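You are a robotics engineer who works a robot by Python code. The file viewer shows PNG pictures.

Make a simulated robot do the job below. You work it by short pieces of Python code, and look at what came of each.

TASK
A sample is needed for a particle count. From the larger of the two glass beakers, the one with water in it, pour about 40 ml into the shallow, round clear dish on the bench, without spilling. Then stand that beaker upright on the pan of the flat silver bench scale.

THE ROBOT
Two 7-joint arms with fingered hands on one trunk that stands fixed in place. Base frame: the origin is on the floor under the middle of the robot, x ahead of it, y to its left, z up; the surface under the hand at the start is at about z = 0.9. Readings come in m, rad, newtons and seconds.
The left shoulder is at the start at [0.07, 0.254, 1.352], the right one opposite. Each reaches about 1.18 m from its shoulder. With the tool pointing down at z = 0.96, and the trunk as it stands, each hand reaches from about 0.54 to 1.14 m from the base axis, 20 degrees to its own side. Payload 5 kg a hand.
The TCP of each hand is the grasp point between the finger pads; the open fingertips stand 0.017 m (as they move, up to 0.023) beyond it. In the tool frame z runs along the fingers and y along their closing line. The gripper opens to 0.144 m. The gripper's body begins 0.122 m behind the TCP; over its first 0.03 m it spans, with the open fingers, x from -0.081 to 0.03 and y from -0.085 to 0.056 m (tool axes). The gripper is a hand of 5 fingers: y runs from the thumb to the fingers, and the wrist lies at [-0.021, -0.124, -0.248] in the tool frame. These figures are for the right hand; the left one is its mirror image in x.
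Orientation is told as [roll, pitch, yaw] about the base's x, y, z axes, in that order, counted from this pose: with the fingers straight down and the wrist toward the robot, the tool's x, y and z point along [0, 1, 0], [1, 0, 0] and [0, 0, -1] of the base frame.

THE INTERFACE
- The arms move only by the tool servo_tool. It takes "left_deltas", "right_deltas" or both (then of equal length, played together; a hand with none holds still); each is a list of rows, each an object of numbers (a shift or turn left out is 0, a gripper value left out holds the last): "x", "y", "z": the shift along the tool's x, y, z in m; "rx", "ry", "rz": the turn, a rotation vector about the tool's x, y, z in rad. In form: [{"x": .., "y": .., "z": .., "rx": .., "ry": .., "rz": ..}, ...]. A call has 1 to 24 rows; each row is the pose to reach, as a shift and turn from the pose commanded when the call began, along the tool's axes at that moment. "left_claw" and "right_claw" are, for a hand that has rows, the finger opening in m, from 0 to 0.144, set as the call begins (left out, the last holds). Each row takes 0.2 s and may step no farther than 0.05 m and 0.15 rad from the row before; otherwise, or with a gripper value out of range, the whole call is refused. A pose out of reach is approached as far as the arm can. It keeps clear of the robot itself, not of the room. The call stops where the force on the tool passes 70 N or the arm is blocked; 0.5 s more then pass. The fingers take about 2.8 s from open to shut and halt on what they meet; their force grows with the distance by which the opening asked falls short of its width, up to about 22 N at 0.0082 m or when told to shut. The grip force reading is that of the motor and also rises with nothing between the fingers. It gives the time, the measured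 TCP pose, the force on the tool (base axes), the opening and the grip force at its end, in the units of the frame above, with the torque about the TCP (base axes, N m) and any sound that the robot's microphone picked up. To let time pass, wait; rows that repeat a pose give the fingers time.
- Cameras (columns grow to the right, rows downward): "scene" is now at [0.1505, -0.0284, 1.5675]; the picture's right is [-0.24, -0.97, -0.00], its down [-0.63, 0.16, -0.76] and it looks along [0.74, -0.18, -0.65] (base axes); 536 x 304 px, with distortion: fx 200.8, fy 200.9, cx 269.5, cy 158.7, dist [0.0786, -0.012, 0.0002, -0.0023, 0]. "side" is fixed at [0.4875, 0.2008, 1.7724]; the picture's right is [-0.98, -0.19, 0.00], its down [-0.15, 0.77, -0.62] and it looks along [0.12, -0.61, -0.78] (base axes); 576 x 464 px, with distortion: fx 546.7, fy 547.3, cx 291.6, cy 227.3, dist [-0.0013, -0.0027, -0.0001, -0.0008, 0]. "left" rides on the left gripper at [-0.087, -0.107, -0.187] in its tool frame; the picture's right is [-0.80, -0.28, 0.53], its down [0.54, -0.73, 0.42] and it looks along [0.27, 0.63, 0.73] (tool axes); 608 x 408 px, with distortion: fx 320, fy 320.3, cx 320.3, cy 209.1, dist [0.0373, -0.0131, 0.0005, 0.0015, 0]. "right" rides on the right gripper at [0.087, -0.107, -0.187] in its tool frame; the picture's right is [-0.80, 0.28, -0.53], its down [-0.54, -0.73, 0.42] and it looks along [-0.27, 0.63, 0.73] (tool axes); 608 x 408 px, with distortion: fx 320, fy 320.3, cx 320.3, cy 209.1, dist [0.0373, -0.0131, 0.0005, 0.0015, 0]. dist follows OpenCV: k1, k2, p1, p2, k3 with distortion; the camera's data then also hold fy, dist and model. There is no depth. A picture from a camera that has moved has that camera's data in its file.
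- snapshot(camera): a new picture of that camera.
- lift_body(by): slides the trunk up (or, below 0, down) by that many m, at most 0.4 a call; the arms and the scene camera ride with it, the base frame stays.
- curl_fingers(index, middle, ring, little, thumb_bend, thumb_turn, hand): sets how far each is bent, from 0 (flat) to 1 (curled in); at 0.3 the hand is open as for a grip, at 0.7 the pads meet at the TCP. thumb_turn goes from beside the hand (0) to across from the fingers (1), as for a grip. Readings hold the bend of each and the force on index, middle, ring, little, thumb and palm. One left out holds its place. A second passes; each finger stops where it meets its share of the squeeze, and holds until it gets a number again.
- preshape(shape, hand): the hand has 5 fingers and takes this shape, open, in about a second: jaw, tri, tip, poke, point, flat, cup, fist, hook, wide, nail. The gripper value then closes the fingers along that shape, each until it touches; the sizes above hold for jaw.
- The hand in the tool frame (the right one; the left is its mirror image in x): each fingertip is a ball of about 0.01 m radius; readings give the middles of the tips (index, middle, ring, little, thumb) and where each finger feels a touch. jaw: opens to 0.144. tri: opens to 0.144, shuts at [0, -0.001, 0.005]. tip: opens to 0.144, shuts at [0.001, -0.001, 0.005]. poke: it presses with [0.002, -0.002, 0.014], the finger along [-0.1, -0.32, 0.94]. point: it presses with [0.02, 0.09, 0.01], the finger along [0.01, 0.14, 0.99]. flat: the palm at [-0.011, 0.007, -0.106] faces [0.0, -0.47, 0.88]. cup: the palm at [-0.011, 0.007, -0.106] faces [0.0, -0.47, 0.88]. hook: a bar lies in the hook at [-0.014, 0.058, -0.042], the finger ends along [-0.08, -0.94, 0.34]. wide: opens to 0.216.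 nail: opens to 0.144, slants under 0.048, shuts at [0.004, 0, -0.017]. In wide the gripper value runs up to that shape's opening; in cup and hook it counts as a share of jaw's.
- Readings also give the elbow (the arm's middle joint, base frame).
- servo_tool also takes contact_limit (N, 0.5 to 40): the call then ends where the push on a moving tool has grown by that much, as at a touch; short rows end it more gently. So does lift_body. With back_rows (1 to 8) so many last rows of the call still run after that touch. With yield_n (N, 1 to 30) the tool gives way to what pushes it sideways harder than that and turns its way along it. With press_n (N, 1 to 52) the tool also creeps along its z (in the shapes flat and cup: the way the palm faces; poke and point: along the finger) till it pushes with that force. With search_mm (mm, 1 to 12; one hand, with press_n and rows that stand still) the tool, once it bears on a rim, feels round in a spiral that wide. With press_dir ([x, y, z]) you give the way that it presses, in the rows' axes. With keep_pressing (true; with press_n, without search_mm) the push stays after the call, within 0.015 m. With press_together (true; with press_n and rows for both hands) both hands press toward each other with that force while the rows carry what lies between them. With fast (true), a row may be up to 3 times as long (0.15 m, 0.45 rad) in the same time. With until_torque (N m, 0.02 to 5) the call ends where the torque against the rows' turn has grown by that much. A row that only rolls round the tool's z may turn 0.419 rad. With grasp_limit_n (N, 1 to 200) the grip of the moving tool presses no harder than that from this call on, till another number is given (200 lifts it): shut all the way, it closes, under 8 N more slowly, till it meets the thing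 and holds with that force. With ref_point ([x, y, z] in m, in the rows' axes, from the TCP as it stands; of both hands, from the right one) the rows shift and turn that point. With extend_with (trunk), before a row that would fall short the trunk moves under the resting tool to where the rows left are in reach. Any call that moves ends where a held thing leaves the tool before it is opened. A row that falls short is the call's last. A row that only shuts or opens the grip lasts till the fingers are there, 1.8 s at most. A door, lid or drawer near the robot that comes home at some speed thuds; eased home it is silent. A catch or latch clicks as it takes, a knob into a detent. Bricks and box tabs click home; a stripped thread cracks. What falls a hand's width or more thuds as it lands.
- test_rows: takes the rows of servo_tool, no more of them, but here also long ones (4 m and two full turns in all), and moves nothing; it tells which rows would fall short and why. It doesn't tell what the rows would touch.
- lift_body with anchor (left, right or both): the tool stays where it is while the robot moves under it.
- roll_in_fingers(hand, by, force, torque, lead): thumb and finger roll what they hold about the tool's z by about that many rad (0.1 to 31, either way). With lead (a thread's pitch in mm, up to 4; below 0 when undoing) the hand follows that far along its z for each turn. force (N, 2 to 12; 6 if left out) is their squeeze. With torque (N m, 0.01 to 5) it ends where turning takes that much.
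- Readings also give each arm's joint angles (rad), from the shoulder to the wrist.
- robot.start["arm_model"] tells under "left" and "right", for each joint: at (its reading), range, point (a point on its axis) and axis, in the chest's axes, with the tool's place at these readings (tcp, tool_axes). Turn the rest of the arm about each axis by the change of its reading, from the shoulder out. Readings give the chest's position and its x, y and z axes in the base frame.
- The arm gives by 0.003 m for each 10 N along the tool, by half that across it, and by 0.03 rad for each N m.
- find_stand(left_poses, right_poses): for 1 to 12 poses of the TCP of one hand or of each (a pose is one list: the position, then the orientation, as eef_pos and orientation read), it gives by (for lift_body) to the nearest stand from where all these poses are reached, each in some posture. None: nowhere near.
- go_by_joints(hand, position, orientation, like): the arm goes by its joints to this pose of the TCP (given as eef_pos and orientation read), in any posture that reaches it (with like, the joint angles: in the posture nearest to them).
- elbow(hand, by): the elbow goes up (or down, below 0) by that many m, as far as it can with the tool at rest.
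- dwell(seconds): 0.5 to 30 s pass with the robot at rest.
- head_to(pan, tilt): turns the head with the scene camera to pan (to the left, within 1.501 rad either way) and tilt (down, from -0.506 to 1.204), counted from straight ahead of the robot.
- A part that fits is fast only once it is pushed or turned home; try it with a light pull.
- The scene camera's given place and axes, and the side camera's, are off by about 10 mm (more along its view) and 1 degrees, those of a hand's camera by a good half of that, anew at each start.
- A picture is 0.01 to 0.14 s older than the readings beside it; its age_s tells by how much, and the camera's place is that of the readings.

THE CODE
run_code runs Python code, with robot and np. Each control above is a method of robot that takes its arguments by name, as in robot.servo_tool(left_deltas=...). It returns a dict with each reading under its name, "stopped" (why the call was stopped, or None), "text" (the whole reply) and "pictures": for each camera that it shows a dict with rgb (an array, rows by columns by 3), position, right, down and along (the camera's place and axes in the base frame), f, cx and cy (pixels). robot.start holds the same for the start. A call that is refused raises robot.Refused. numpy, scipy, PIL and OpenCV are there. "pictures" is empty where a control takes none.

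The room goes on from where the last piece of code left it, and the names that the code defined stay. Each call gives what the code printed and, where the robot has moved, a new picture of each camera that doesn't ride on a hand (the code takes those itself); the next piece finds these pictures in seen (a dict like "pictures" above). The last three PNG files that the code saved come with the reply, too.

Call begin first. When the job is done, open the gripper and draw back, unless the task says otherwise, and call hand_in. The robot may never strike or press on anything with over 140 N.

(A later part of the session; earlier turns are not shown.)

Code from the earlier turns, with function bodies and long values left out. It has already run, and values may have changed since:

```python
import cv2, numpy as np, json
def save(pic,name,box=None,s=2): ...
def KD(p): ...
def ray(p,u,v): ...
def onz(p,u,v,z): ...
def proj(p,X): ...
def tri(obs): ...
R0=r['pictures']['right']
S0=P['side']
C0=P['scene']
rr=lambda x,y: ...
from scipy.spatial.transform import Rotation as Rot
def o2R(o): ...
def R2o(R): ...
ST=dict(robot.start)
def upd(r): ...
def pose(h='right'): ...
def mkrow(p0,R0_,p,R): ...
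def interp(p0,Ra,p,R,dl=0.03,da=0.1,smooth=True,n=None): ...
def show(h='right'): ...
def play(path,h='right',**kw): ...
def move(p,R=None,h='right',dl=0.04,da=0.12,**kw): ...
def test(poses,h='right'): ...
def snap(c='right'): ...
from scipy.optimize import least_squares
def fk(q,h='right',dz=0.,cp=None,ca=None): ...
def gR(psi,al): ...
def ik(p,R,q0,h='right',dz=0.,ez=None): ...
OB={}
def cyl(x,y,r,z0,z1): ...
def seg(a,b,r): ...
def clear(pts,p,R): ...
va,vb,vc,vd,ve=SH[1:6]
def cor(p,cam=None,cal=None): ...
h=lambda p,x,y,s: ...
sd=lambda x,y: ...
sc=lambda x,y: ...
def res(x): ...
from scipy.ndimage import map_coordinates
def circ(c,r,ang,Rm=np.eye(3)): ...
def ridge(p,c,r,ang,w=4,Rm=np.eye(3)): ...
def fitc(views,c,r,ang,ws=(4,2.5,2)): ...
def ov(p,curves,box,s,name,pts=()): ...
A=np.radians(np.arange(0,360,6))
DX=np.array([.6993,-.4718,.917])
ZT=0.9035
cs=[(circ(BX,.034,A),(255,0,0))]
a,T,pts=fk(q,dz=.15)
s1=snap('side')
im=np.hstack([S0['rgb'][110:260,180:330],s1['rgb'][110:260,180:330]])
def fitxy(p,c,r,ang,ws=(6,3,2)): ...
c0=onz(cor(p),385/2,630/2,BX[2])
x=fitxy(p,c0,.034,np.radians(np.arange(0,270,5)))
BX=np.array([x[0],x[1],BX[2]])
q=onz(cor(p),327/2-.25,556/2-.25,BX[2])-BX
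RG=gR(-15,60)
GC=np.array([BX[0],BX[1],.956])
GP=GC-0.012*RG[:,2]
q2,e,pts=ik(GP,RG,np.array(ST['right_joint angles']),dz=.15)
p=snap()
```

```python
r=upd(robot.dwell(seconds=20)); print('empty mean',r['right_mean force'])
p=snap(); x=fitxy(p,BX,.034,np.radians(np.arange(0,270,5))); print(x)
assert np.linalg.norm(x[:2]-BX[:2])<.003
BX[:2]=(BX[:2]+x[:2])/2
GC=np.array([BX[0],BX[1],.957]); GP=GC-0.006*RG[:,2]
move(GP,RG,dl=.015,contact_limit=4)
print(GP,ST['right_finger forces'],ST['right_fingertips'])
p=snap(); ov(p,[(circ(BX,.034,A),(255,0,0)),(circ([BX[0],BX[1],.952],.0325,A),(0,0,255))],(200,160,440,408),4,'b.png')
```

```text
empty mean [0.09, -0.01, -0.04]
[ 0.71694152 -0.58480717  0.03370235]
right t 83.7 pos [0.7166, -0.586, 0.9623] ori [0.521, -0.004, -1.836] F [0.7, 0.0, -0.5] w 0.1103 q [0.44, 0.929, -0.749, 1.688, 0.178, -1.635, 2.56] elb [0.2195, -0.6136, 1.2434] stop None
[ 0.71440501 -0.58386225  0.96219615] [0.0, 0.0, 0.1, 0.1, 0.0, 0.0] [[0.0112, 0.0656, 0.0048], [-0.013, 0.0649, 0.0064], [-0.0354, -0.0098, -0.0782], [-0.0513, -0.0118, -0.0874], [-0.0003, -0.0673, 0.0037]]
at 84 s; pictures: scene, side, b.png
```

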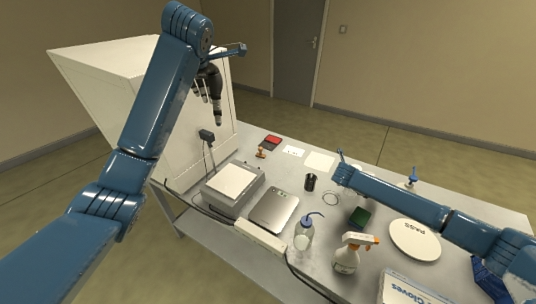

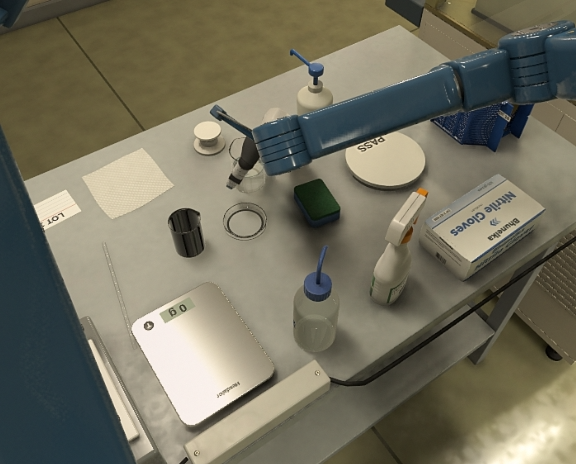

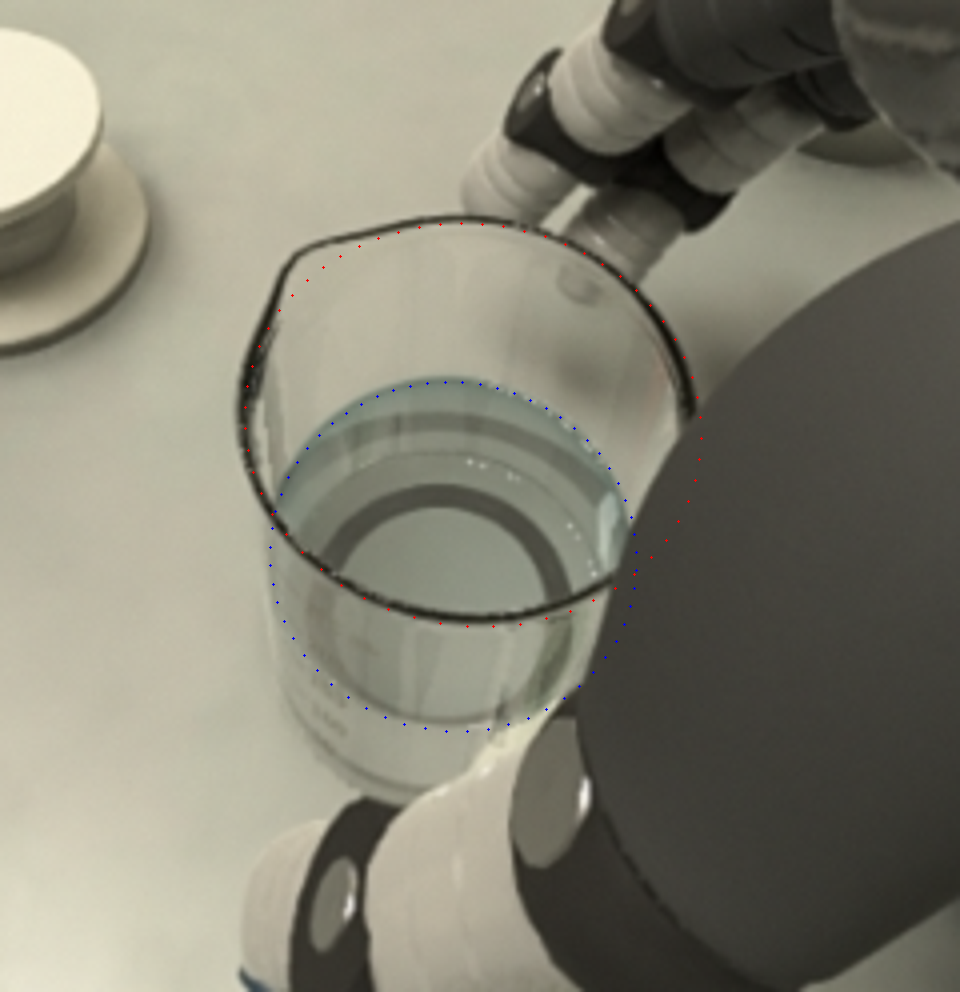

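```python
r=upd(robot.dwell(seconds=1)); show()
p=snap(); x=fitxy(p,BX,.034,np.radians(np.r_[np.arange(0,150,5),np.arange(215,280,5)])); print(x)
GC=np.array([x[0],x[1],.957]); GP=GC-0.006*RG[:,2]
move(GP,RG,dl=.01,right_claw=0.082)
r=upd(robot.dwell(seconds=0.7)); show(); print(GP,ST['right_fingertips'],ST['right_finger forces'])
pre=snap(); PRE=pose()
Z=dict(x=0,y=0,z=0)
r=upd(robot.servo_tool(right_deltas=[Z]*10,right_claw=0.0,grasp_limit_n=7)); show(); print(ST['right_fingertips'],ST['right_finger forces'],ST['right_finger_force'])
r=upd(robot.servo_tool(right_deltas=[Z]*6,right_claw=0.0,grasp_limit_n=20)); show(); print(r['text'])
p=snap(); ov(p,[(circ(BX,.034,A),(255,0,0)),(circ([BX[0],BX[1],.952],.0325,A),(0,0,255))],(200,160,440,408),4,'b.png')
```

```text
right t 84.7 pos [0.7165, -0.5861, 0.9621] ori [0.521, -0.004, -1.836] F [-0.5, -0.5, 1.3] w 0.1103 q [0.44, 0.929, -0.749, 1.688, 0.178, -1.635, 2.56] elb [0.2195, -0.6136, 1.2434] stop None
[ 0.71811822 -0.58546092  0.03399246]
right t 85.5 pos [0.7143, -0.5842, 0.9633] ori [0.528, -0.002, -1.834] F [-0.2, 0.4, 0.2] w 0.0877 q [0.433, 0.93, -0.749, 1.695, 0.173, -1.634, 2.571] elb [0.2192, -0.615, 1.2408] stop None
right t 86.2 pos [0.7148, -0.584, 0.9636] ori [0.528, -0.002, -1.834] F [-0.1, -0.6, 0.5] w 0.0809 q [0.433, 0.929, -0.747, 1.695, 0.173, -1.634, 2.571] elb [0.2179, -0.6139, 1.2438] stop None
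[ 0.71522044 -0.58468446  0.96219615] [[0.0118, 0.0499, 0.006], [-0.0129, 0.0507, 0.0058], [-0.036, -0.0098, -0.0788], [-0.052, -0.0115, -0.0878], [-0.0005, -0.0517, 0.0046]] [0.0, 0.1, 0.0, 0.0, 0.1, 0.1]
right t 88.9 pos [0.7146, -0.5842, 0.9631] ori [0.526, -0.001, -1.835] F [-0.2, 0.2, -0.1] w 0.0629 q [0.433, 0.93, -0.747, 1.695, 0.175, -1.634, 2.569] elb [0.2179, -0.6139, 1.2438] stop None
[[0.0126, 0.0405, 0.0056], [-0.0123, 0.0398, 0.0053], [-0.0347, -0.0063, -0.0934], [-0.0528, -0.0084, -0.1006], [0.0, -0.0444, 0.004]] [3.6, 3.1, 0.1, 0.1, 6.4, 0.1] 7.0
right t 90.2 pos [0.7144, -0.5842, 0.9631] ori [0.526, -0.001, -1.835] F [-1.1, -0.2, 0.2] w 0.0602 q [0.433, 0.929, -0.747, 1.693, 0.175, -1.635, 2.569] elb [0.2179, -0.6139, 1.2438] stop None
clock: 90.2
left_eef_pos: [0.8328, -0.0031, 1.3767]
left_orientation: [0.002, 0.002, 0.001]
left_contact_force: [0.9, 1.1, 0.2]
left_mean force: [0.05, 0.36, 0.04]
left_wrist_torque: [-0.03, 0.02, -0.03]
left_grip_width: 0.1435
left_finger_force: 0.0
left_shape: jaw
left_bend: [0.3, 0.3, 0.3, 0.3, 0.3, 0.97]
left_finger forces: [0.0, 0.0, 0.1, 0.1, 0.0, 0.0]
left_fingertips: [[-0.0085, 0.0808, 0.0053], [0.0153, 0.0821, 0.0063], [0.0387, 0.0819, 0.0002], [0.0611, 0.0794, -0.0255], [0.0001, -0.083, 0.0034]]
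left_joint angles: [1.112, 0.045, -0.574, 1.581, 0.302, -1.941, 0.621]
left_elbow: [0.5032, 0.2549, 1.3211]
right_eef_pos: [0.7144, -0.5842, 0.9631]
right_orientation: [0.526, -0.001, -1.835]
right_contact_force: [-1.1, -0.2, 0.2]
right_mean force: [-0.24, -0.04, -0.07]
right_wrist_torque: [-0.03, 0.04, -0.03]
right_grip_width: 0.0602
right_finger_force: 20.8
right_shape: tri
right_bend: [0.53, 0.54, 1.0, 1.0, 0.53, 1.0]
right_finger forces: [9.5, 9.6, 0.0, 0.0, 19.2, 0.1]
right_fingertips: [[0.0129, 0.0398, 0.0055], [-0.0124, 0.0385, 0.005], [-0.0364, -0.0055, -0.0935], [-0.0522, -0.0081, -0.0994], [0.0011, -0.044, 0.0041]]
right_touch: [[0.0108, 0.0337, 0.0042], [-0.0109, 0.0321, 0.0053], -, -, [0.0004, -0.0357, 0.0032]]
right_joint angles: [0.433, 0.929, -0.747, 1.693, 0.175, -1.635, 2.569]
right_elbow: [0.2179, -0.6139, 1.2438]
right joints allow a turn about the tool's z of: [1.396, -6.283]
trunk travel left (down, up): [-0.6, 0.34]
chest position: [0.0095, -0.0031, 1.5024]
chest axes: [[1.0, 0.0, -0.0058], [0.0, 1.0, 0.0024], [0.0058, -0.0024, 1.0]]
head pan, tilt: [-0.246, 0.703]
at 90 s; pictures: scene, side, b.png
```

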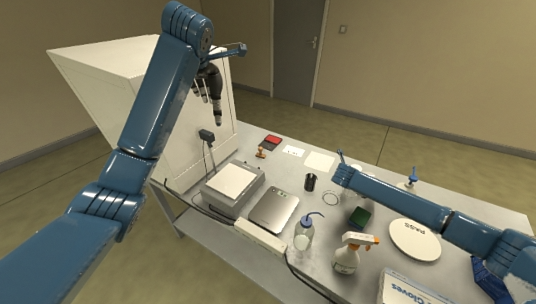

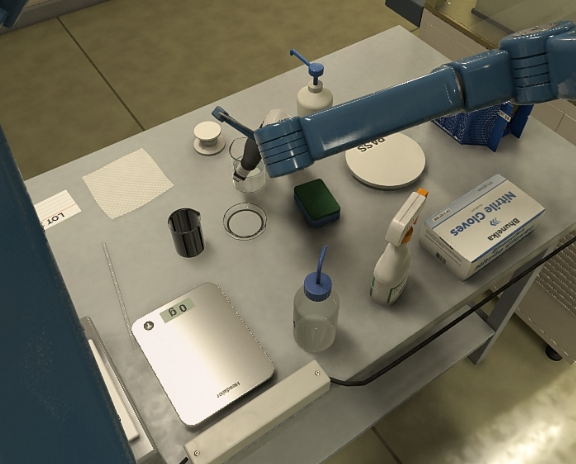

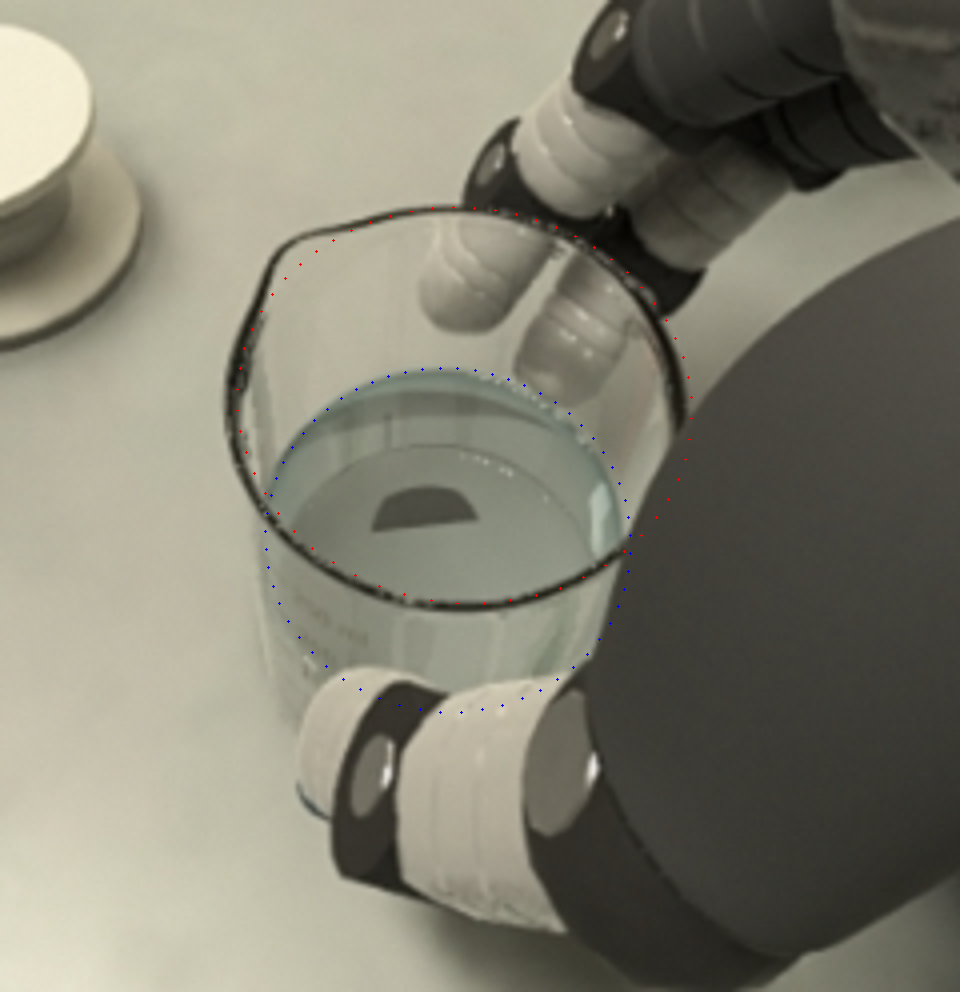

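```python
AR=np.radians(np.r_[np.arange(0,140,4),np.arange(230,280,4)])
x=fitxy(p,BX,.034,AR); print(x)
PG,RGm=pose(); GRIPPIC=p
BXg=np.array([x[0],x[1],BX[2]])
q=onz(cor(p),200+284.5/4-.5,160+246.5/4-.5,BX[2])-BXg; PH0=np.arctan2(q[1],q[0]); print(np.degrees(PH0),np.hypot(*q[:2]))
move(PG+[0,0,.02],RGm,dl=.006); print(ST['right_finger forces'])
move(PG+[0,0,.12],RGm,dl=.012)
r=upd(robot.dwell(seconds=2))
W0=[]
for i in range(2):
    r=upd(robot.dwell(seconds=30)); W0.append(r['right_mean force']); print(r['right_mean force'],r['right_finger forces'],r['right_touch'])
p=snap(); LIFT0=p; LP0=pose()
save(np.hstack([GRIPPIC['rgb'][190:380,235:395],p['rgb'][190:380,235:395]]),'a.png',None,5)
```

```text
[ 0.71776382 -0.58539206  0.03529666]
-37.00000962036392 0.03750536094891301
right t 91.7 pos [0.715, -0.5846, 0.9846] ori [0.526, -0.001, -1.835] F [0.4, -0.1, -2.3] w 0.0601 q [0.44, 0.946, -0.728, 1.73, 0.19, -1.667, 2.553] elb [0.218, -0.6192, 1.2488] stop None
[9.6, 9.3, 0.1, 0.0, 19.1, 0.0]
right t 94.9 pos [0.714, -0.5826, 1.0811] ori [0.526, -0.001, -1.835] F [0.0, 0.1, -2.9] w 0.0601 q [0.511, 1.011, -0.677, 1.855, 0.279, -1.799, 2.489] elb [0.2263, -0.6378, 1.2846] stop None
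[0.0, 0.02, -2.38] [9.2, 9.6, 0.1, 0.0, 19.1, 0.1] [[0.0094, 0.0333, 0.0048], [-0.0122, 0.0309, 0.0056], None, None, [-0.0005, -0.0364, 0.0039]]
[-0.04, -0.03, -2.45] [9.7, 10.0, 0.0, 0.0, 19.2, 0.0] [[0.0096, 0.0327, 0.0046], [-0.0117, 0.0306, 0.0061], None, None, [-0.0007, -0.0362, 0.0052]]
at 157 s; pictures: scene, side, a.png
```

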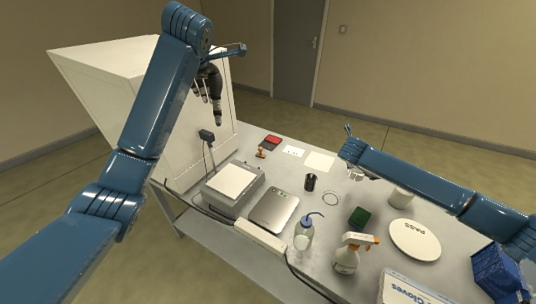

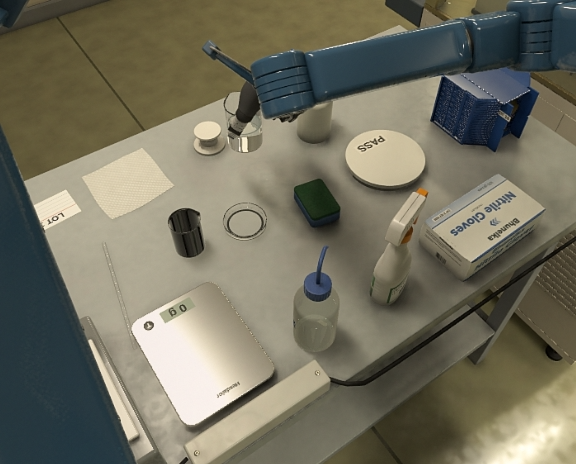

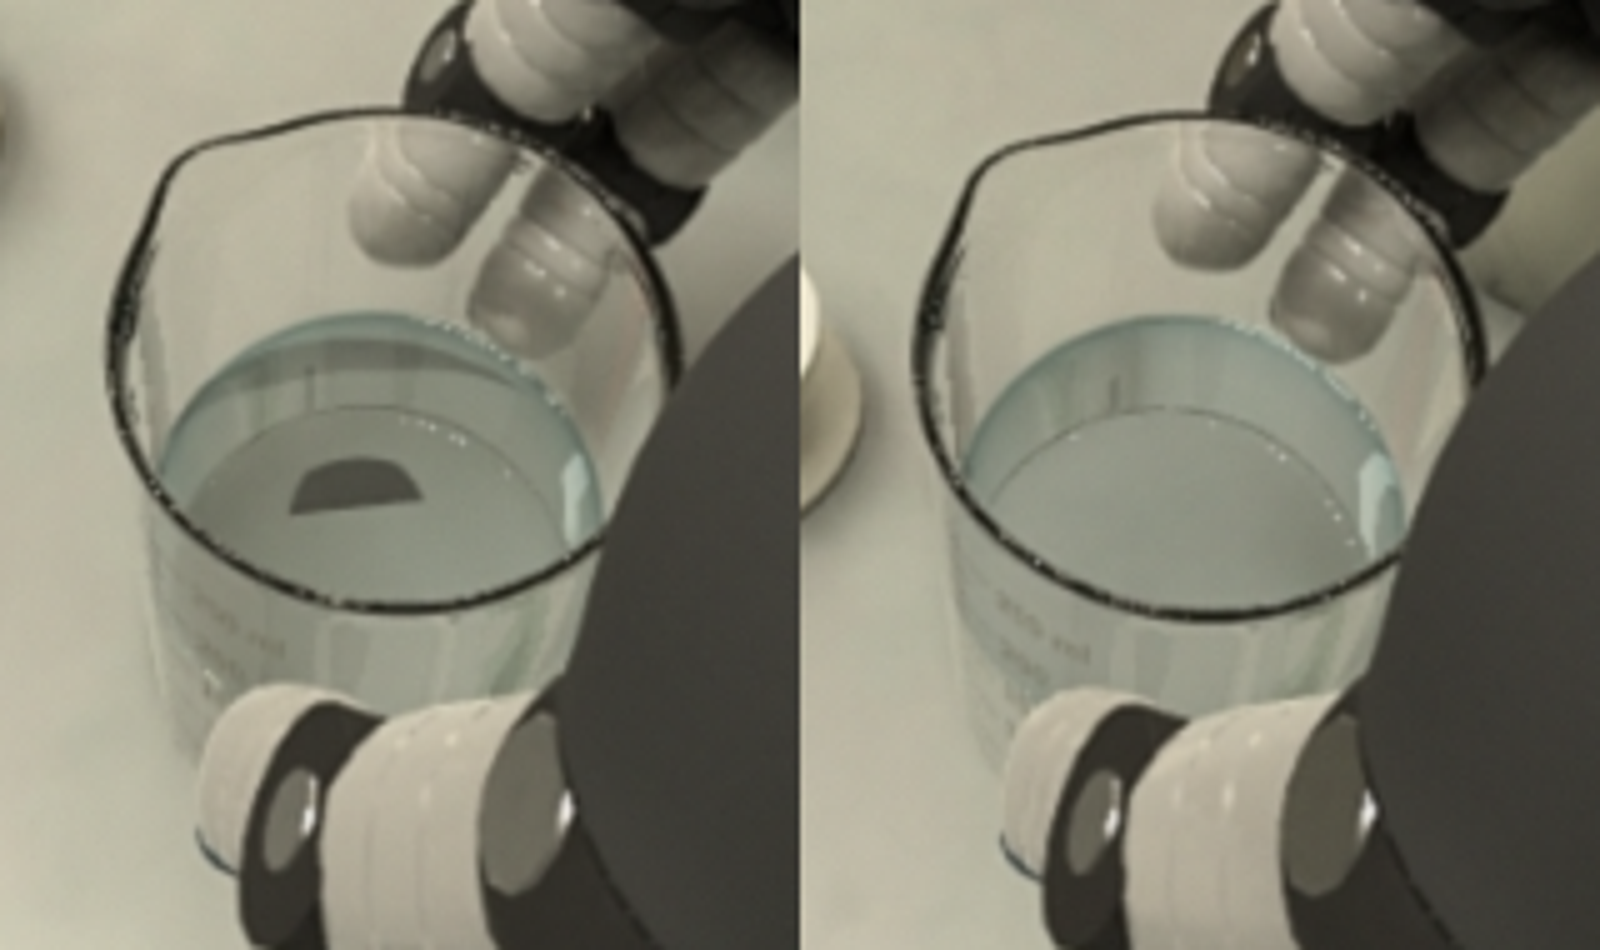

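```python
def fit_rim(p,c,Rm,r=.0341,ang=None,ws=(4,2.5,2)):
    # Rm: beaker frame (x to spout)
    if ang is None: ang=np.radians(np.r_[np.arange(35,182,3),np.arange(262,326,3)])
    pc=cor(p); c=np.array(c,float)
    for w in ws:
        e=ridge(p,c,r,ang,w,Rm); D=np.array([ray(pc,*u)[1] for u in e])
        def f(x):
            R2=Rm@Rot.from_rotvec([x[3],x[4],0]).as_matrix(); n=R2[:,2]
            Q=pc['position']+D*(((x[:3]-pc['position'])@n)/(D@n))[:,None]
            return (np.linalg.norm(Q-x[:3],axis=1)-r)/.0003
        s=least_squares(f,np.r_[c,0,0],loss='cauchy',x_scale=[.001]*3+[.02]*2); c=s.x[:3]; Rm=Rm@Rot.from_rotvec([s.x[3],s.x[4],0]).as_matrix()
    return c,Rm,np.median(abs(s.fun))*.0003
Rz=lambda a:Rot.from_euler('z',a).as_matrix()
for nm,pp,off in(('pre',pre,0),('grip',GRIPPIC,0),('lift',LIFT0,LP0[0]-PG)):
    c,Rm,e=fit_rim(pp,BXg+off,Rz(np.radians(-40))); print(nm,(c-off).round(4),np.degrees(Rm[:2,2]).round(2),e)
def wedge(p,c,ang,w=4,r=.0325):
    # edge of the water: colour change (blue minus red) along the normal
    im=p['rgb'].astype(float); g=cv2.GaussianBlur((im[...,2]+im[...,1])/2-im[...,0]-0.25*(im.mean(2)),(0,0),0.6); pc=cor(p)
    uv=proj(pc,circ(c,r,ang)); n=proj(pc,circ(c,r+.001,ang))-uv; n/=np.linalg.norm(n,axis=1)[:,None]
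    ss=np.arange(-w,w+.01,.1); out=[]
    for a,b in zip(uv,n):
        pts=a+ss[:,None]*b; v=map_coordinates(g,[pts[:,1],pts[:,0]],order=3); out.append(pts[np.argmin(np.gradient(v))])
    return np.array(out)
def level(p,c,Rm,d0,r=.0325,rng=(-75,35),ws=(6,3)):
    pc=cor(p); v=c-pc['position']; a0=np.arctan2(v[1],v[0]); ang=a0+np.radians(np.arange(-rng[1],-rng[0],2.)); d=d0
    for w in ws:
        e=wedge(p,c-d*Rm[:,2],ang,w,r)
        def f(x):
            cc=c-x[0]*Rm[:,2]; Q=np.array([onz(pc,*u,cc[2]) for u in e]); return (np.linalg.norm(Q-cc,axis=1)-r)/.0003
        s=least_squares(f,[d],loss='cauchy',x_scale=.001); d=s.x[0]
    return d,np.median(abs(s.fun))*.0003
c,Rm,e=fit_rim(pre,BXg,Rz(np.radians(-40))); print('pre level',level(pre,c,np.eye(3),.0475))
c,Rm,e=fit_rim(LIFT0,BXg+LP0[0]-PG,Rz(np.radians(-40))); d,_=level(LIFT0,c,Rm,.0475); print('lift level',d,_,level(LIFT0,c,np.eye(3),.0475))
ov(LIFT0,[(circ(c,.0341,A,Rm),(255,0,0)),(circ(c-d*Rm[:,2],.0325,A),(0,0,255)),(circ(c-.095*Rm[:,2],.0335,A,Rm),(0,150,0)),(np.array([c+Rm[:,0]*k for k in(.03,.035,.039)]),(255,0,255))],(240,200,390,370),6,'a.png')
```

```text
pre [ 0.7182 -0.5867  0.9965] [0.64 1.29] 0.00012658649980189923
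grip [ 0.7178 -0.5828  1.003 ] [5.07 0.23] 0.00010177061037601466
lift [ 0.7152 -0.5798  1.0094] [ 7.24 -3.62] 0.00016626679203071704
pre level (np.float64(0.046793699219942336), np.float64(8.322043531319018e-05))
lift level 0.04895119705683543 0.0017792084099555287 (np.float64(0.04813570083590314), np.float64(0.0006894150678274994))
at 157 s; pictures: a.png
```

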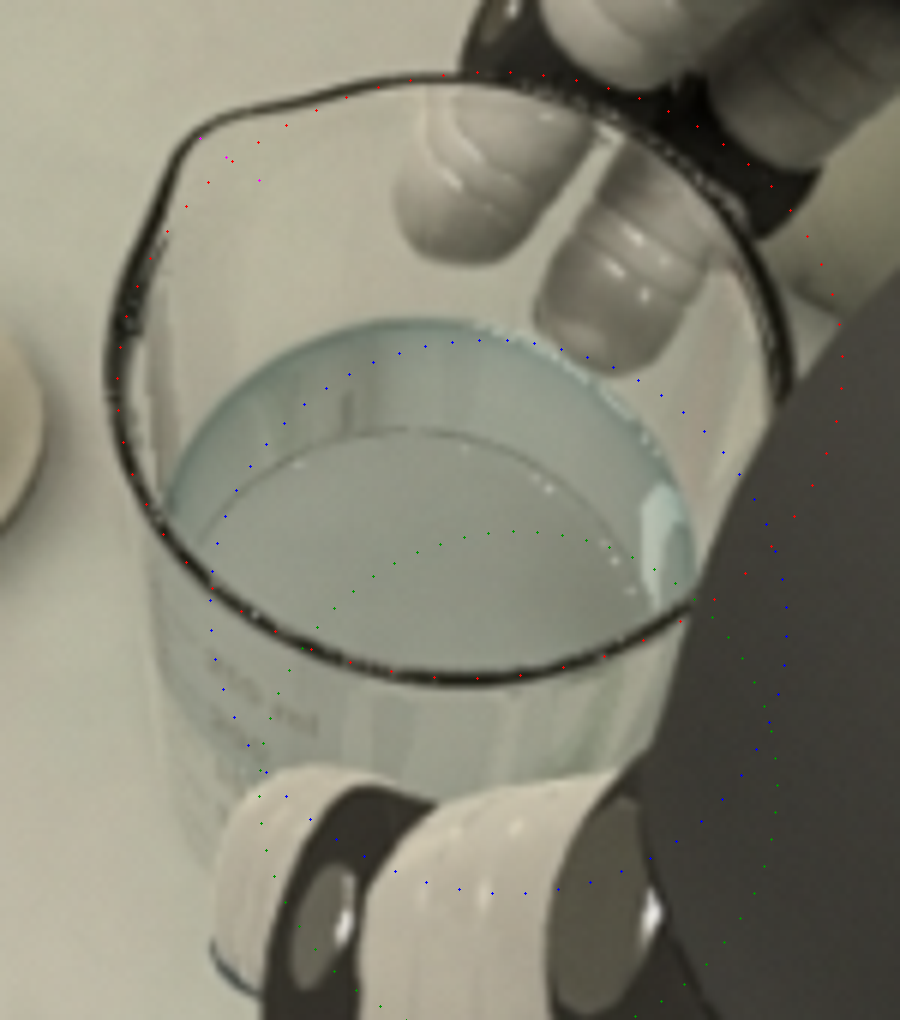

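```python
RR=.0337; RI=.0324
def inhand(p,tp,x0,ws=(4,2.5,2),pri=None):
    # params: shift of grip point (3, beaker frame), tilt(2), depth of water under rim
    P_,R_=tp; pc=cor(p); x=np.array(x0,float)
    def model(x):
        Rb=R_@RTB0@Rot.from_rotvec([x[3],x[4],0]).as_matrix()
        g=P_+R_@(PTB0+RTB0@x[:3]); return g+.0426*Rb[:,2],Rb
    ang=np.radians(np.r_[np.arange(33,180,3),np.arange(240,256,3),np.arange(312,328,3)])
    for w in ws:
        c,Rb=model(x); e=ridge(p,c,RR,ang,w,Rb); D=np.array([ray(pc,*u)[1] for u in e])
        a0=np.arctan2(Rb[1,0],Rb[0,0]); aw=a0+np.radians(np.r_[np.arange(-50,50,2.),np.arange(-100,-85,3)])
        ew=wedge(p,c-x[5]*Rb[:,2],aw,w+1,RI); DW=np.array([ray(pc,*u)[1] for u in ew])
        def f(x):
            c,Rb=model(x); n=Rb[:,2]; o=pc['position']
            Q=o+D*(((c-o)@n)/(D@n))[:,None]; r1=(np.linalg.norm(Q-c,axis=1)-RR)/.0003
            cw=c-x[5]*n; Q=o+DW*((cw[2]-o[2])/DW[:,2])[:,None]; r2=(np.linalg.norm(np.cross(Q-cw,n),axis=1)-RI)/.0003
            return np.r_[r1,r2,(x[:3]-(0 if pri is None else pri[:3]))/.0007]
        s=least_squares(f,x,loss='cauchy',x_scale=[.001]*3+[.02]*2+[.001]); x=s.x
    return x,model(x),np.median(abs(s.fun))*.0003
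Rb0=Rz(np.radians(-39.5)); RTB0=RGm.T@Rb0; PTB0=RGm.T@(np.array([.7180,-.5850,.957])-PG)
for nm,pp,tp in(('pre',pre,(PG,RGm)),('grip',GRIPPIC,(PG,RGm)),('lift',LIFT0,LP0)):
    x,(c,Rb),e=inhand(pp,tp,[0,0,0,0,0,.0475]); print(nm,(x[:3]*1e3).round(2),np.degrees(x[3:5]).round(2),round(x[5]*1e3,2),e)
XL=x
def ovb(p,x,c,Rb,name,box=(240,200,390,370),s=6):
    return ov(p,[(circ(c,RR,A,Rb),(255,0,0)),(circ(c-x[5]*Rb[:,2],RI,A),(0,0,255)),(circ(c-.095*Rb[:,2],.0335,A,Rb),(0,150,0)),(np.array([c+Rb[:,0]*k for k in(.03,.035,.039)]),(255,0,255))],box,s,name)
ovb(LIFT0,x,c,Rb,'a.png')
s1=snap('side'); ov(s1,[(circ(c,RR,A,Rb),(255,0,0)),(circ(c-x[5]*Rb[:,2],RI,A),(0,0,255)),(circ(c-.095*Rb[:,2],.0335,A,Rb),(0,150,0))],(205,80,285,165),10,'b.png');
```

```text
pre [ 1.58 -1.38 -1.75] [-1.32 -1.09] 48.93 8.865194095422635e-05
grip [ 0.61  0.23 -0.44] [-1.1  -0.97] 48.72 7.165676220979855e-05
lift [-0.09 -1.03 -0.23] [-0.99 -1.54] 48.9 7.908549858284125e-05
at 157 s; pictures: a.png, b.png
```

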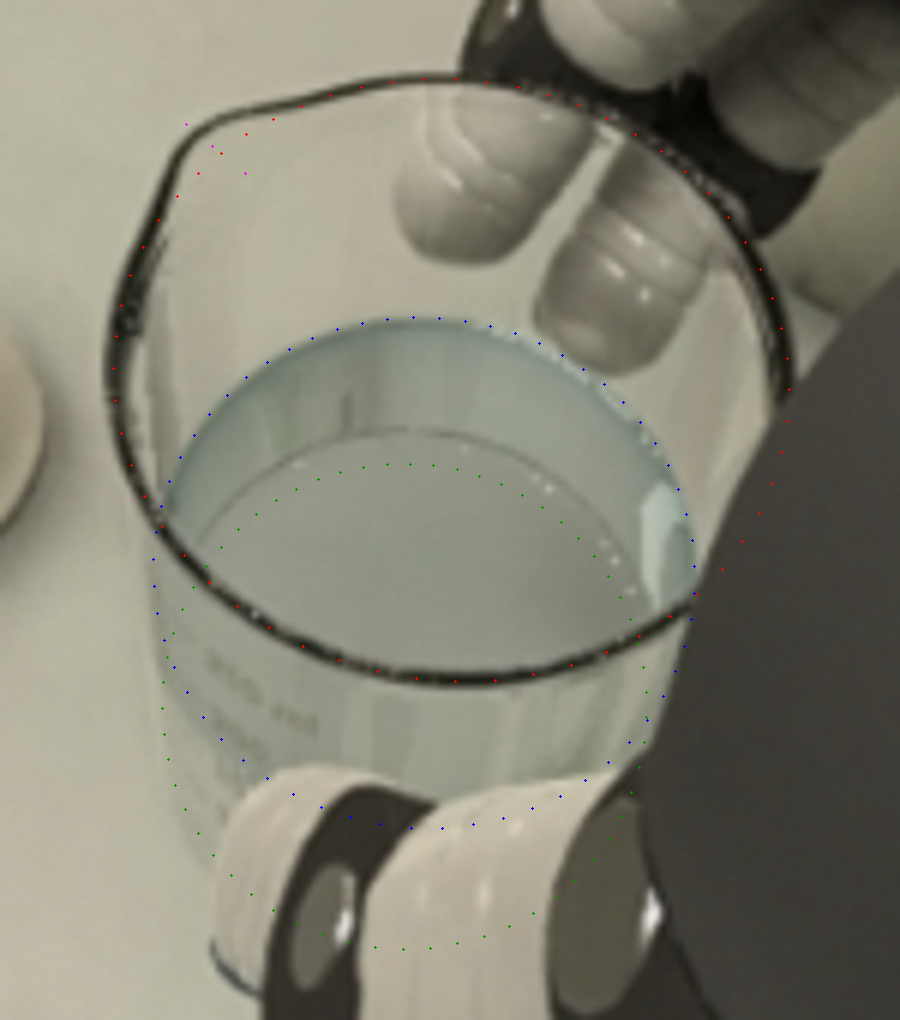

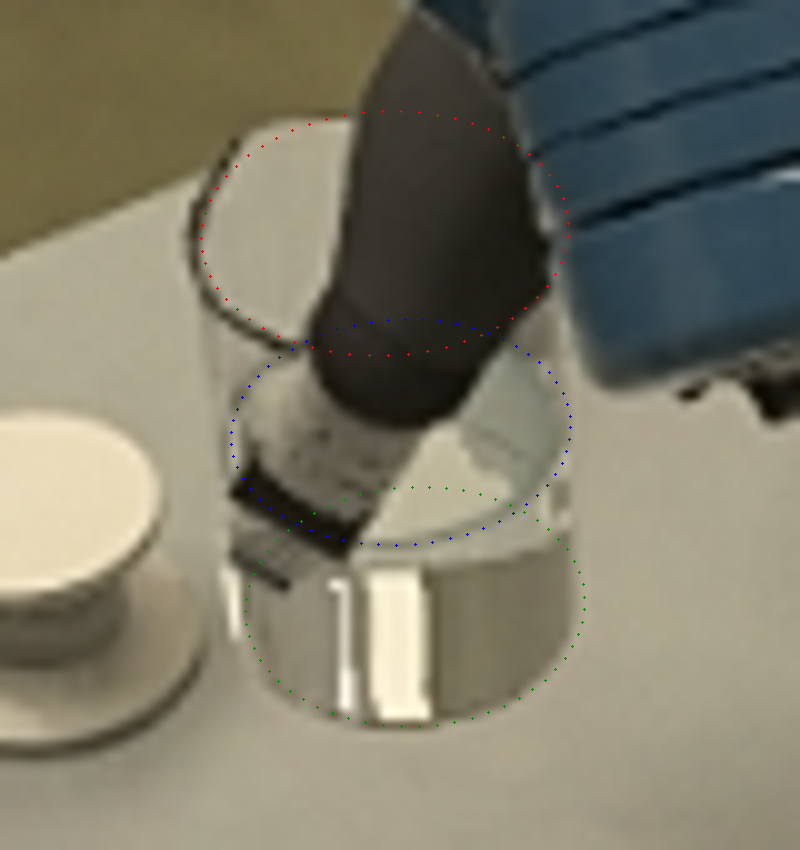

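```python
OB['wash']=cyl(.527,-.257,.04,.9,1.03)+seg((.525,-.255,1.06),(.525,-.27,1.11),.015)+seg((.525,-.27,1.11),(.52,-.32,1.075),.012)
OB['spray']=cyl(.42,-.365,.04,.9,1.03)+seg((.43,-.34,1.10),(.38,-.42,1.11),.025)
LIPT=PTB0+RTB0@np.array([.038,0,.0416])   # lip in the tool frame
def pourpose(lip,phi,th):
    Rb=Rz(np.radians(phi))@Rot.from_euler('y',th,degrees=True).as_matrix()
    R=Rb@RTB0.T; return np.array(lip)-R@LIPT,R
def bstate():
    P_,R_=pose(); Rb=R_@RTB0; lip=P_+R_@LIPT
    z=Rb[:,2]; th=np.degrees(np.arccos(z[2])); 
    bot=circ(P_+R_@PTB0-.0535*z,.034,A,Rb)
    return dict(lip=lip.round(4),th=round(th,2),tiltdir=round(np.degrees(np.arctan2(z[1],z[0])),1),spoutdir=round(np.degrees(np.arctan2(-Rb[0,1],Rb[1,1])),1),low=round(bot[:,2].min()-ZT,4))
PHI=-15; dirv=np.array([np.cos(np.radians(PHI)),np.sin(np.radians(PHI)),0])
LXY=DX*[1,1,0]-.011*dirv
def lipz(th):
    t=np.radians(th); base=ZT+.095*np.cos(t)-.004*np.sin(t)+.012
    return base+np.interp(th,[0,20,35,44,90],[.11,.065,.02,0,0])
def PP(th): return pourpose(LXY+[0,0,lipz(th)],PHI,th)
q=np.array(ST['right_joint angles'])
for th in(0,10,20,30,40,45,50,55,60,65):
    p_,R_=PP(th); q,e,pts=ik(p_,R_,q,dz=.15); print(th,p_.round(3),round(e,4),q.round(2),pts[3].round(2),clear(pts,p_,R_),(p_+R_@[.087,-.107,-.187]).round(3))
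test([PP(t) for t in(0,10,20,30,40,50,60,66)])
move(*PP(0),dl=.015,da=.06); print(bstate())
r=upd(robot.dwell(seconds=2)); p=snap(); UP0=p; UPP0=pose()
x,(c,Rb),e=inhand(p,pose(),XL); print((x[:3]*1e3).round(2),np.degrees(x[3:5]).round(2),round(x[5]*1e3,2),e)
ov(p,[(circ(DX,.043,A),(255,0,0))],(100,100,500,408),3,'a.png');
```

```text
0 [ 0.648 -0.46   1.085] 0.0 [ 0.4   1.13 -0.75  2.18  0.26 -1.64  2.41] [ 0.18 -0.67  1.31] {'wash': 0.105, 'spray': 0.097, 'pump': 0.188, 'dark': 0.219} [ 0.613 -0.357  1.29 ]
10 [ 0.643 -0.458  1.068] 0.0 [ 0.45  1.09 -0.73  2.11  0.43 -1.7   2.3 ] [ 0.2  -0.66  1.3 ] {'wash': 0.11, 'spray': 0.113, 'pump': 0.185, 'dark': 0.205} [ 0.643 -0.365  1.281]
20 [ 0.639 -0.457  1.049] 0.0 [ 0.51  1.05 -0.73  2.02  0.57 -1.76  2.18] [ 0.22 -0.65  1.29] {'wash': 0.114, 'spray': 0.12, 'pump': 0.18, 'dark': 0.188} [ 0.675 -0.374  1.263]
30 [ 0.637 -0.457  1.021] 0.0 [ 0.55  0.99 -0.74  1.89  0.67 -1.82  2.08] [ 0.24 -0.63  1.28] {'wash': 0.116, 'spray': 0.117, 'pump': 0.171, 'dark': 0.166} [ 0.708 -0.383  1.229]
40 [ 0.636 -0.456  0.994] 0.0 [ 0.6   0.92 -0.76  1.73  0.75 -1.88  1.96] [ 0.26 -0.61  1.27] {'wash': 0.123, 'spray': 0.112, 'pump': 0.163, 'dark': 0.146} [ 0.741 -0.392  1.191]
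45 [ 0.636 -0.457  0.984] 0.0 [ 0.63  0.88 -0.78  1.65  0.79 -1.91  1.91] [ 0.28 -0.6   1.26] {'wash': 0.13, 'spray': 0.107, 'pump': 0.16, 'dark': 0.138} [ 0.757 -0.396  1.172]
50 [ 0.636 -0.457  0.982] 0.0 [ 0.67  0.85 -0.79  1.57  0.82 -1.96  1.85] [ 0.29 -0.59  1.26] {'wash': 0.139, 'spray': 0.106, 'pump': 0.158, 'dark': 0.13} [ 0.774 -0.4    1.161]
55 [ 0.637 -0.457  0.98 ] 0.0 [ 0.73  0.83 -0.84  1.48  0.87 -1.99  1.8 ] [ 0.31 -0.58  1.27] {'wash': 0.148, 'spray': 0.11, 'pump': 0.156, 'dark': 0.121} [ 0.789 -0.404  1.148]
60 [ 0.639 -0.457  0.978] 0.0 [ 0.82  0.82 -0.95  1.39  0.97 -1.99  1.77] [ 0.33 -0.58  1.28] {'wash': 0.157, 'spray': 0.122, 'pump': 0.154, 'dark': 0.107} [ 0.804 -0.408  1.133]
65 [ 0.64  -0.458  0.974] 0.0 [ 0.9   0.8  -1.06  1.28  1.05 -1.99  1.73] [ 0.35 -0.57  1.3 ] {'wash': 0.167, 'spray': 0.132, 'pump': 0.151, 'dark': 0.092} [ 0.818 -0.412  1.117]
every row is in reach
right fingertips at the last pose, as now bent (base frame): [[0.645, -0.492, 0.948], [0.624, -0.495, 0.962], [0.66, -0.492, 1.066], [0.649, -0.495, 1.081], [0.642, -0.417, 0.987]]
right t 160.3 pos [0.649, -0.4621, 1.085] ori [0.526, 0.0, -1.405] F [1.1, -0.4, -2.3] w 0.0596 q [0.387, 1.138, -0.737, 2.201, 0.257, -1.651, 2.419] elb [0.1733, -0.666, 1.3093] stop None
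{'lip': array([ 0.6893, -0.4711,  1.1205]), 'th': np.float64(0.06), 'tiltdir': np.float64(-80.5), 'spoutdir': np.float64(-14.9), 'low': np.float64(0.1219)}
[-1.7   0.48 -1.86] [-0.8 -1.8] 49.0 9.897543269614395e-05
at 162 s; pictures: scene, side, a.png
```

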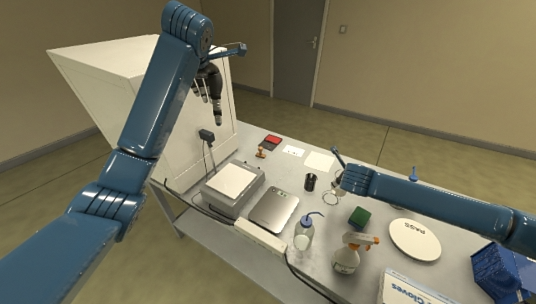

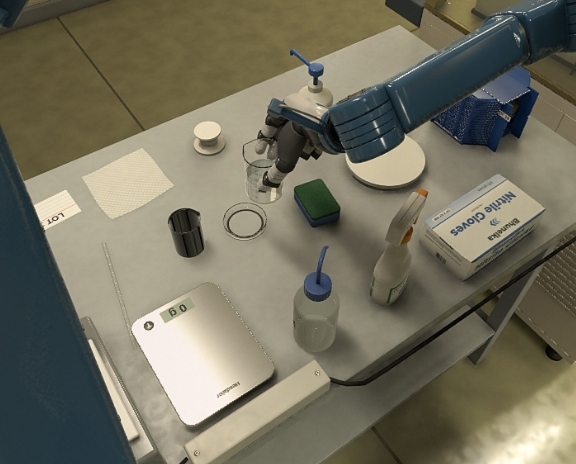

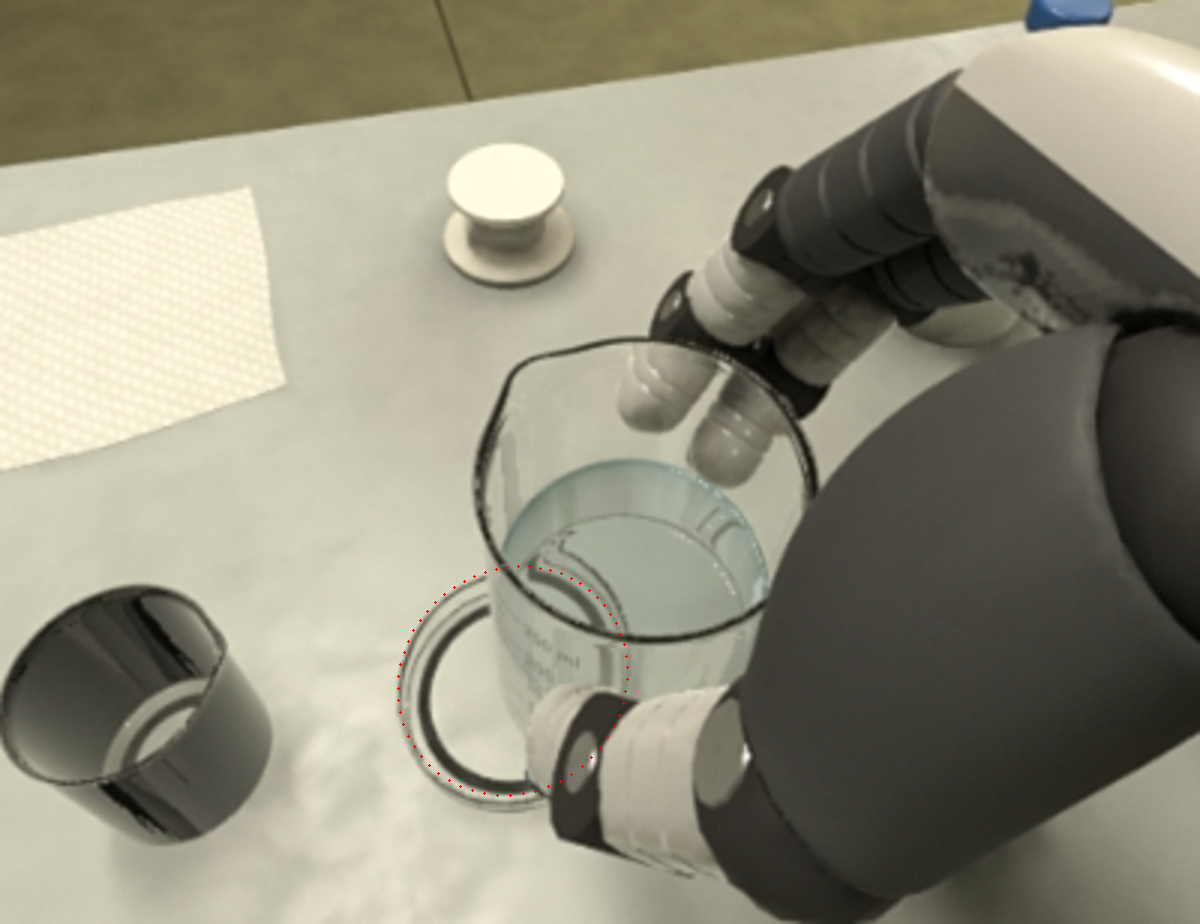

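```python
q=np.array(ST['right_joint angles'])
for th in(0,40,55,62):
    p_,R_=PP(th); q,e,pts=ik(p_,R_,q,dz=.25); print(th,round(e,4),q.round(2),pts[3].round(2),clear(pts,p_,R_))
r=upd(robot.lift_body(by=0.10,anchor='right')); show()
move(*PP(0),dl=.015,da=.06); print(bstate())
for i in range(3):
    r=upd(robot.dwell(seconds=30)); W0.append(r['right_mean force'])
print(W0,np.mean(W0,0))
p=snap(); UP0=p; UPP0=pose()
x,(c,Rb),e=inhand(p,pose(),XL); print((x[:3]*1e3).round(2),np.degrees(x[3:5]).round(2),round(x[5]*1e3,2),e); XU0=x
def tilt(t0,t1,n,smooth=True):
    s=np.arange(1,n+1)/n
    if smooth: s=(1-np.cos(np.pi*s))/2
    r=play([PP(t0+(t1-t0)*k) for k in s]); return r
tilt(0,42,24); show(); print(bstate())
r=upd(robot.dwell(seconds=1.5)); print(bstate(),ST['right_finger forces'])
p=snap(); T42=p
def ovp(p,name,box=(150,150,430,400),s=4):
    P_,R_=pose(); Rb=R_@RTB0; c=P_+R_@PTB0+.0426*Rb[:,2]; lip=P_+R_@LIPT
    return ov(p,[(circ(DX,.043,A),(255,0,0)),(circ(c,RR,A,Rb),(0,160,0)),(np.array([[lip[0],lip[1],z] for z in np.linspace(.906,lip[2],8)]),(255,0,255))],box,s,name)
ovp(p,'a.png'); ovp(snap('side'),'b.png',(195,150,315,260),8);
```

```text
0 0.0 [ 0.32  1.05 -0.82  2.04  0.12 -1.52  2.47] [ 0.17 -0.65  1.37] {'wash': 0.105, 'spray': 0.097, 'pump': 0.188, 'dark': 0.219}
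40 0.0 [ 0.52  0.84 -0.79  1.59  0.65 -1.73  1.94] [ 0.25 -0.59  1.33] {'wash': 0.123, 'spray': 0.128, 'pump': 0.163, 'dark': 0.146}
55 0.0 [ 0.64  0.73 -0.81  1.32  0.75 -1.85  1.74] [ 0.31 -0.55  1.32] {'wash': 0.148, 'spray': 0.123, 'pump': 0.156, 'dark': 0.121}
62 0.0 [ 0.7   0.67 -0.84  1.17  0.78 -1.9   1.65] [ 0.33 -0.53  1.32] {'wash': 0.161, 'spray': 0.123, 'pump': 0.153, 'dark': 0.101}
right t 164.5 pos [0.6485, -0.4603, 1.0833] ori [0.526, 0.0, -1.405] F [-0.5, 0.5, -1.9] w 0.0596 q [0.312, 1.065, -0.822, 2.059, 0.113, -1.522, 2.485] elb [0.1684, -0.6505, 1.3724] stop None
right t 165.0 pos [0.6485, -0.4606, 1.0863] ori [0.526, 0.0, -1.405] F [-0.8, 0.3, -2.3] w 0.0596 q [0.312, 1.065, -0.82, 2.063, 0.113, -1.525, 2.485] elb [0.1708, -0.6499, 1.3731] stop None
{'lip': array([ 0.6888, -0.4696,  1.1218]), 'th': np.float64(0.06), 'tiltdir': np.float64(-80.5), 'spoutdir': np.float64(-14.9), 'low': np.float64(0.1232)}
[[0.0, 0.02, -2.38], [-0.04, -0.03, -2.45], [-0.06, 0.05, -2.39], [-0.05, 0.02, -2.45], [0.05, 0.03, -2.47]] [-0.02   0.018 -2.428]
[-1.16 -0.37 -1.88] [-0.59 -1.42] 48.65 9.915928320809732e-05
right t 260.0 pos [0.6354, -0.4562, 0.9892] ori [-0.158, 0.276, -1.514] F [-0.4, 0.6, -2.1] w 0.0596 q [0.541, 0.853, -0.822, 1.593, 0.686, -1.742, 1.958] elb [0.259, -0.5881, 1.334] stop None
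{'lip': array([ 0.6883, -0.4691,  0.9881]), 'th': np.float64(41.8), 'tiltdir': np.float64(-15.3), 'spoutdir': np.float64(-15.4), 'low': np.float64(0.0164)}
{'lip': array([ 0.6883, -0.4691,  0.9881]), 'th': np.float64(41.8), 'tiltdir': np.float64(-15.3), 'spoutdir': np.float64(-15.4), 'low': np.float64(0.0164)} [9.5, 10.6, 0.0, 0.0, 19.2, 0.0]
at 262 s; pictures: scene, side, a.png, b.png
```

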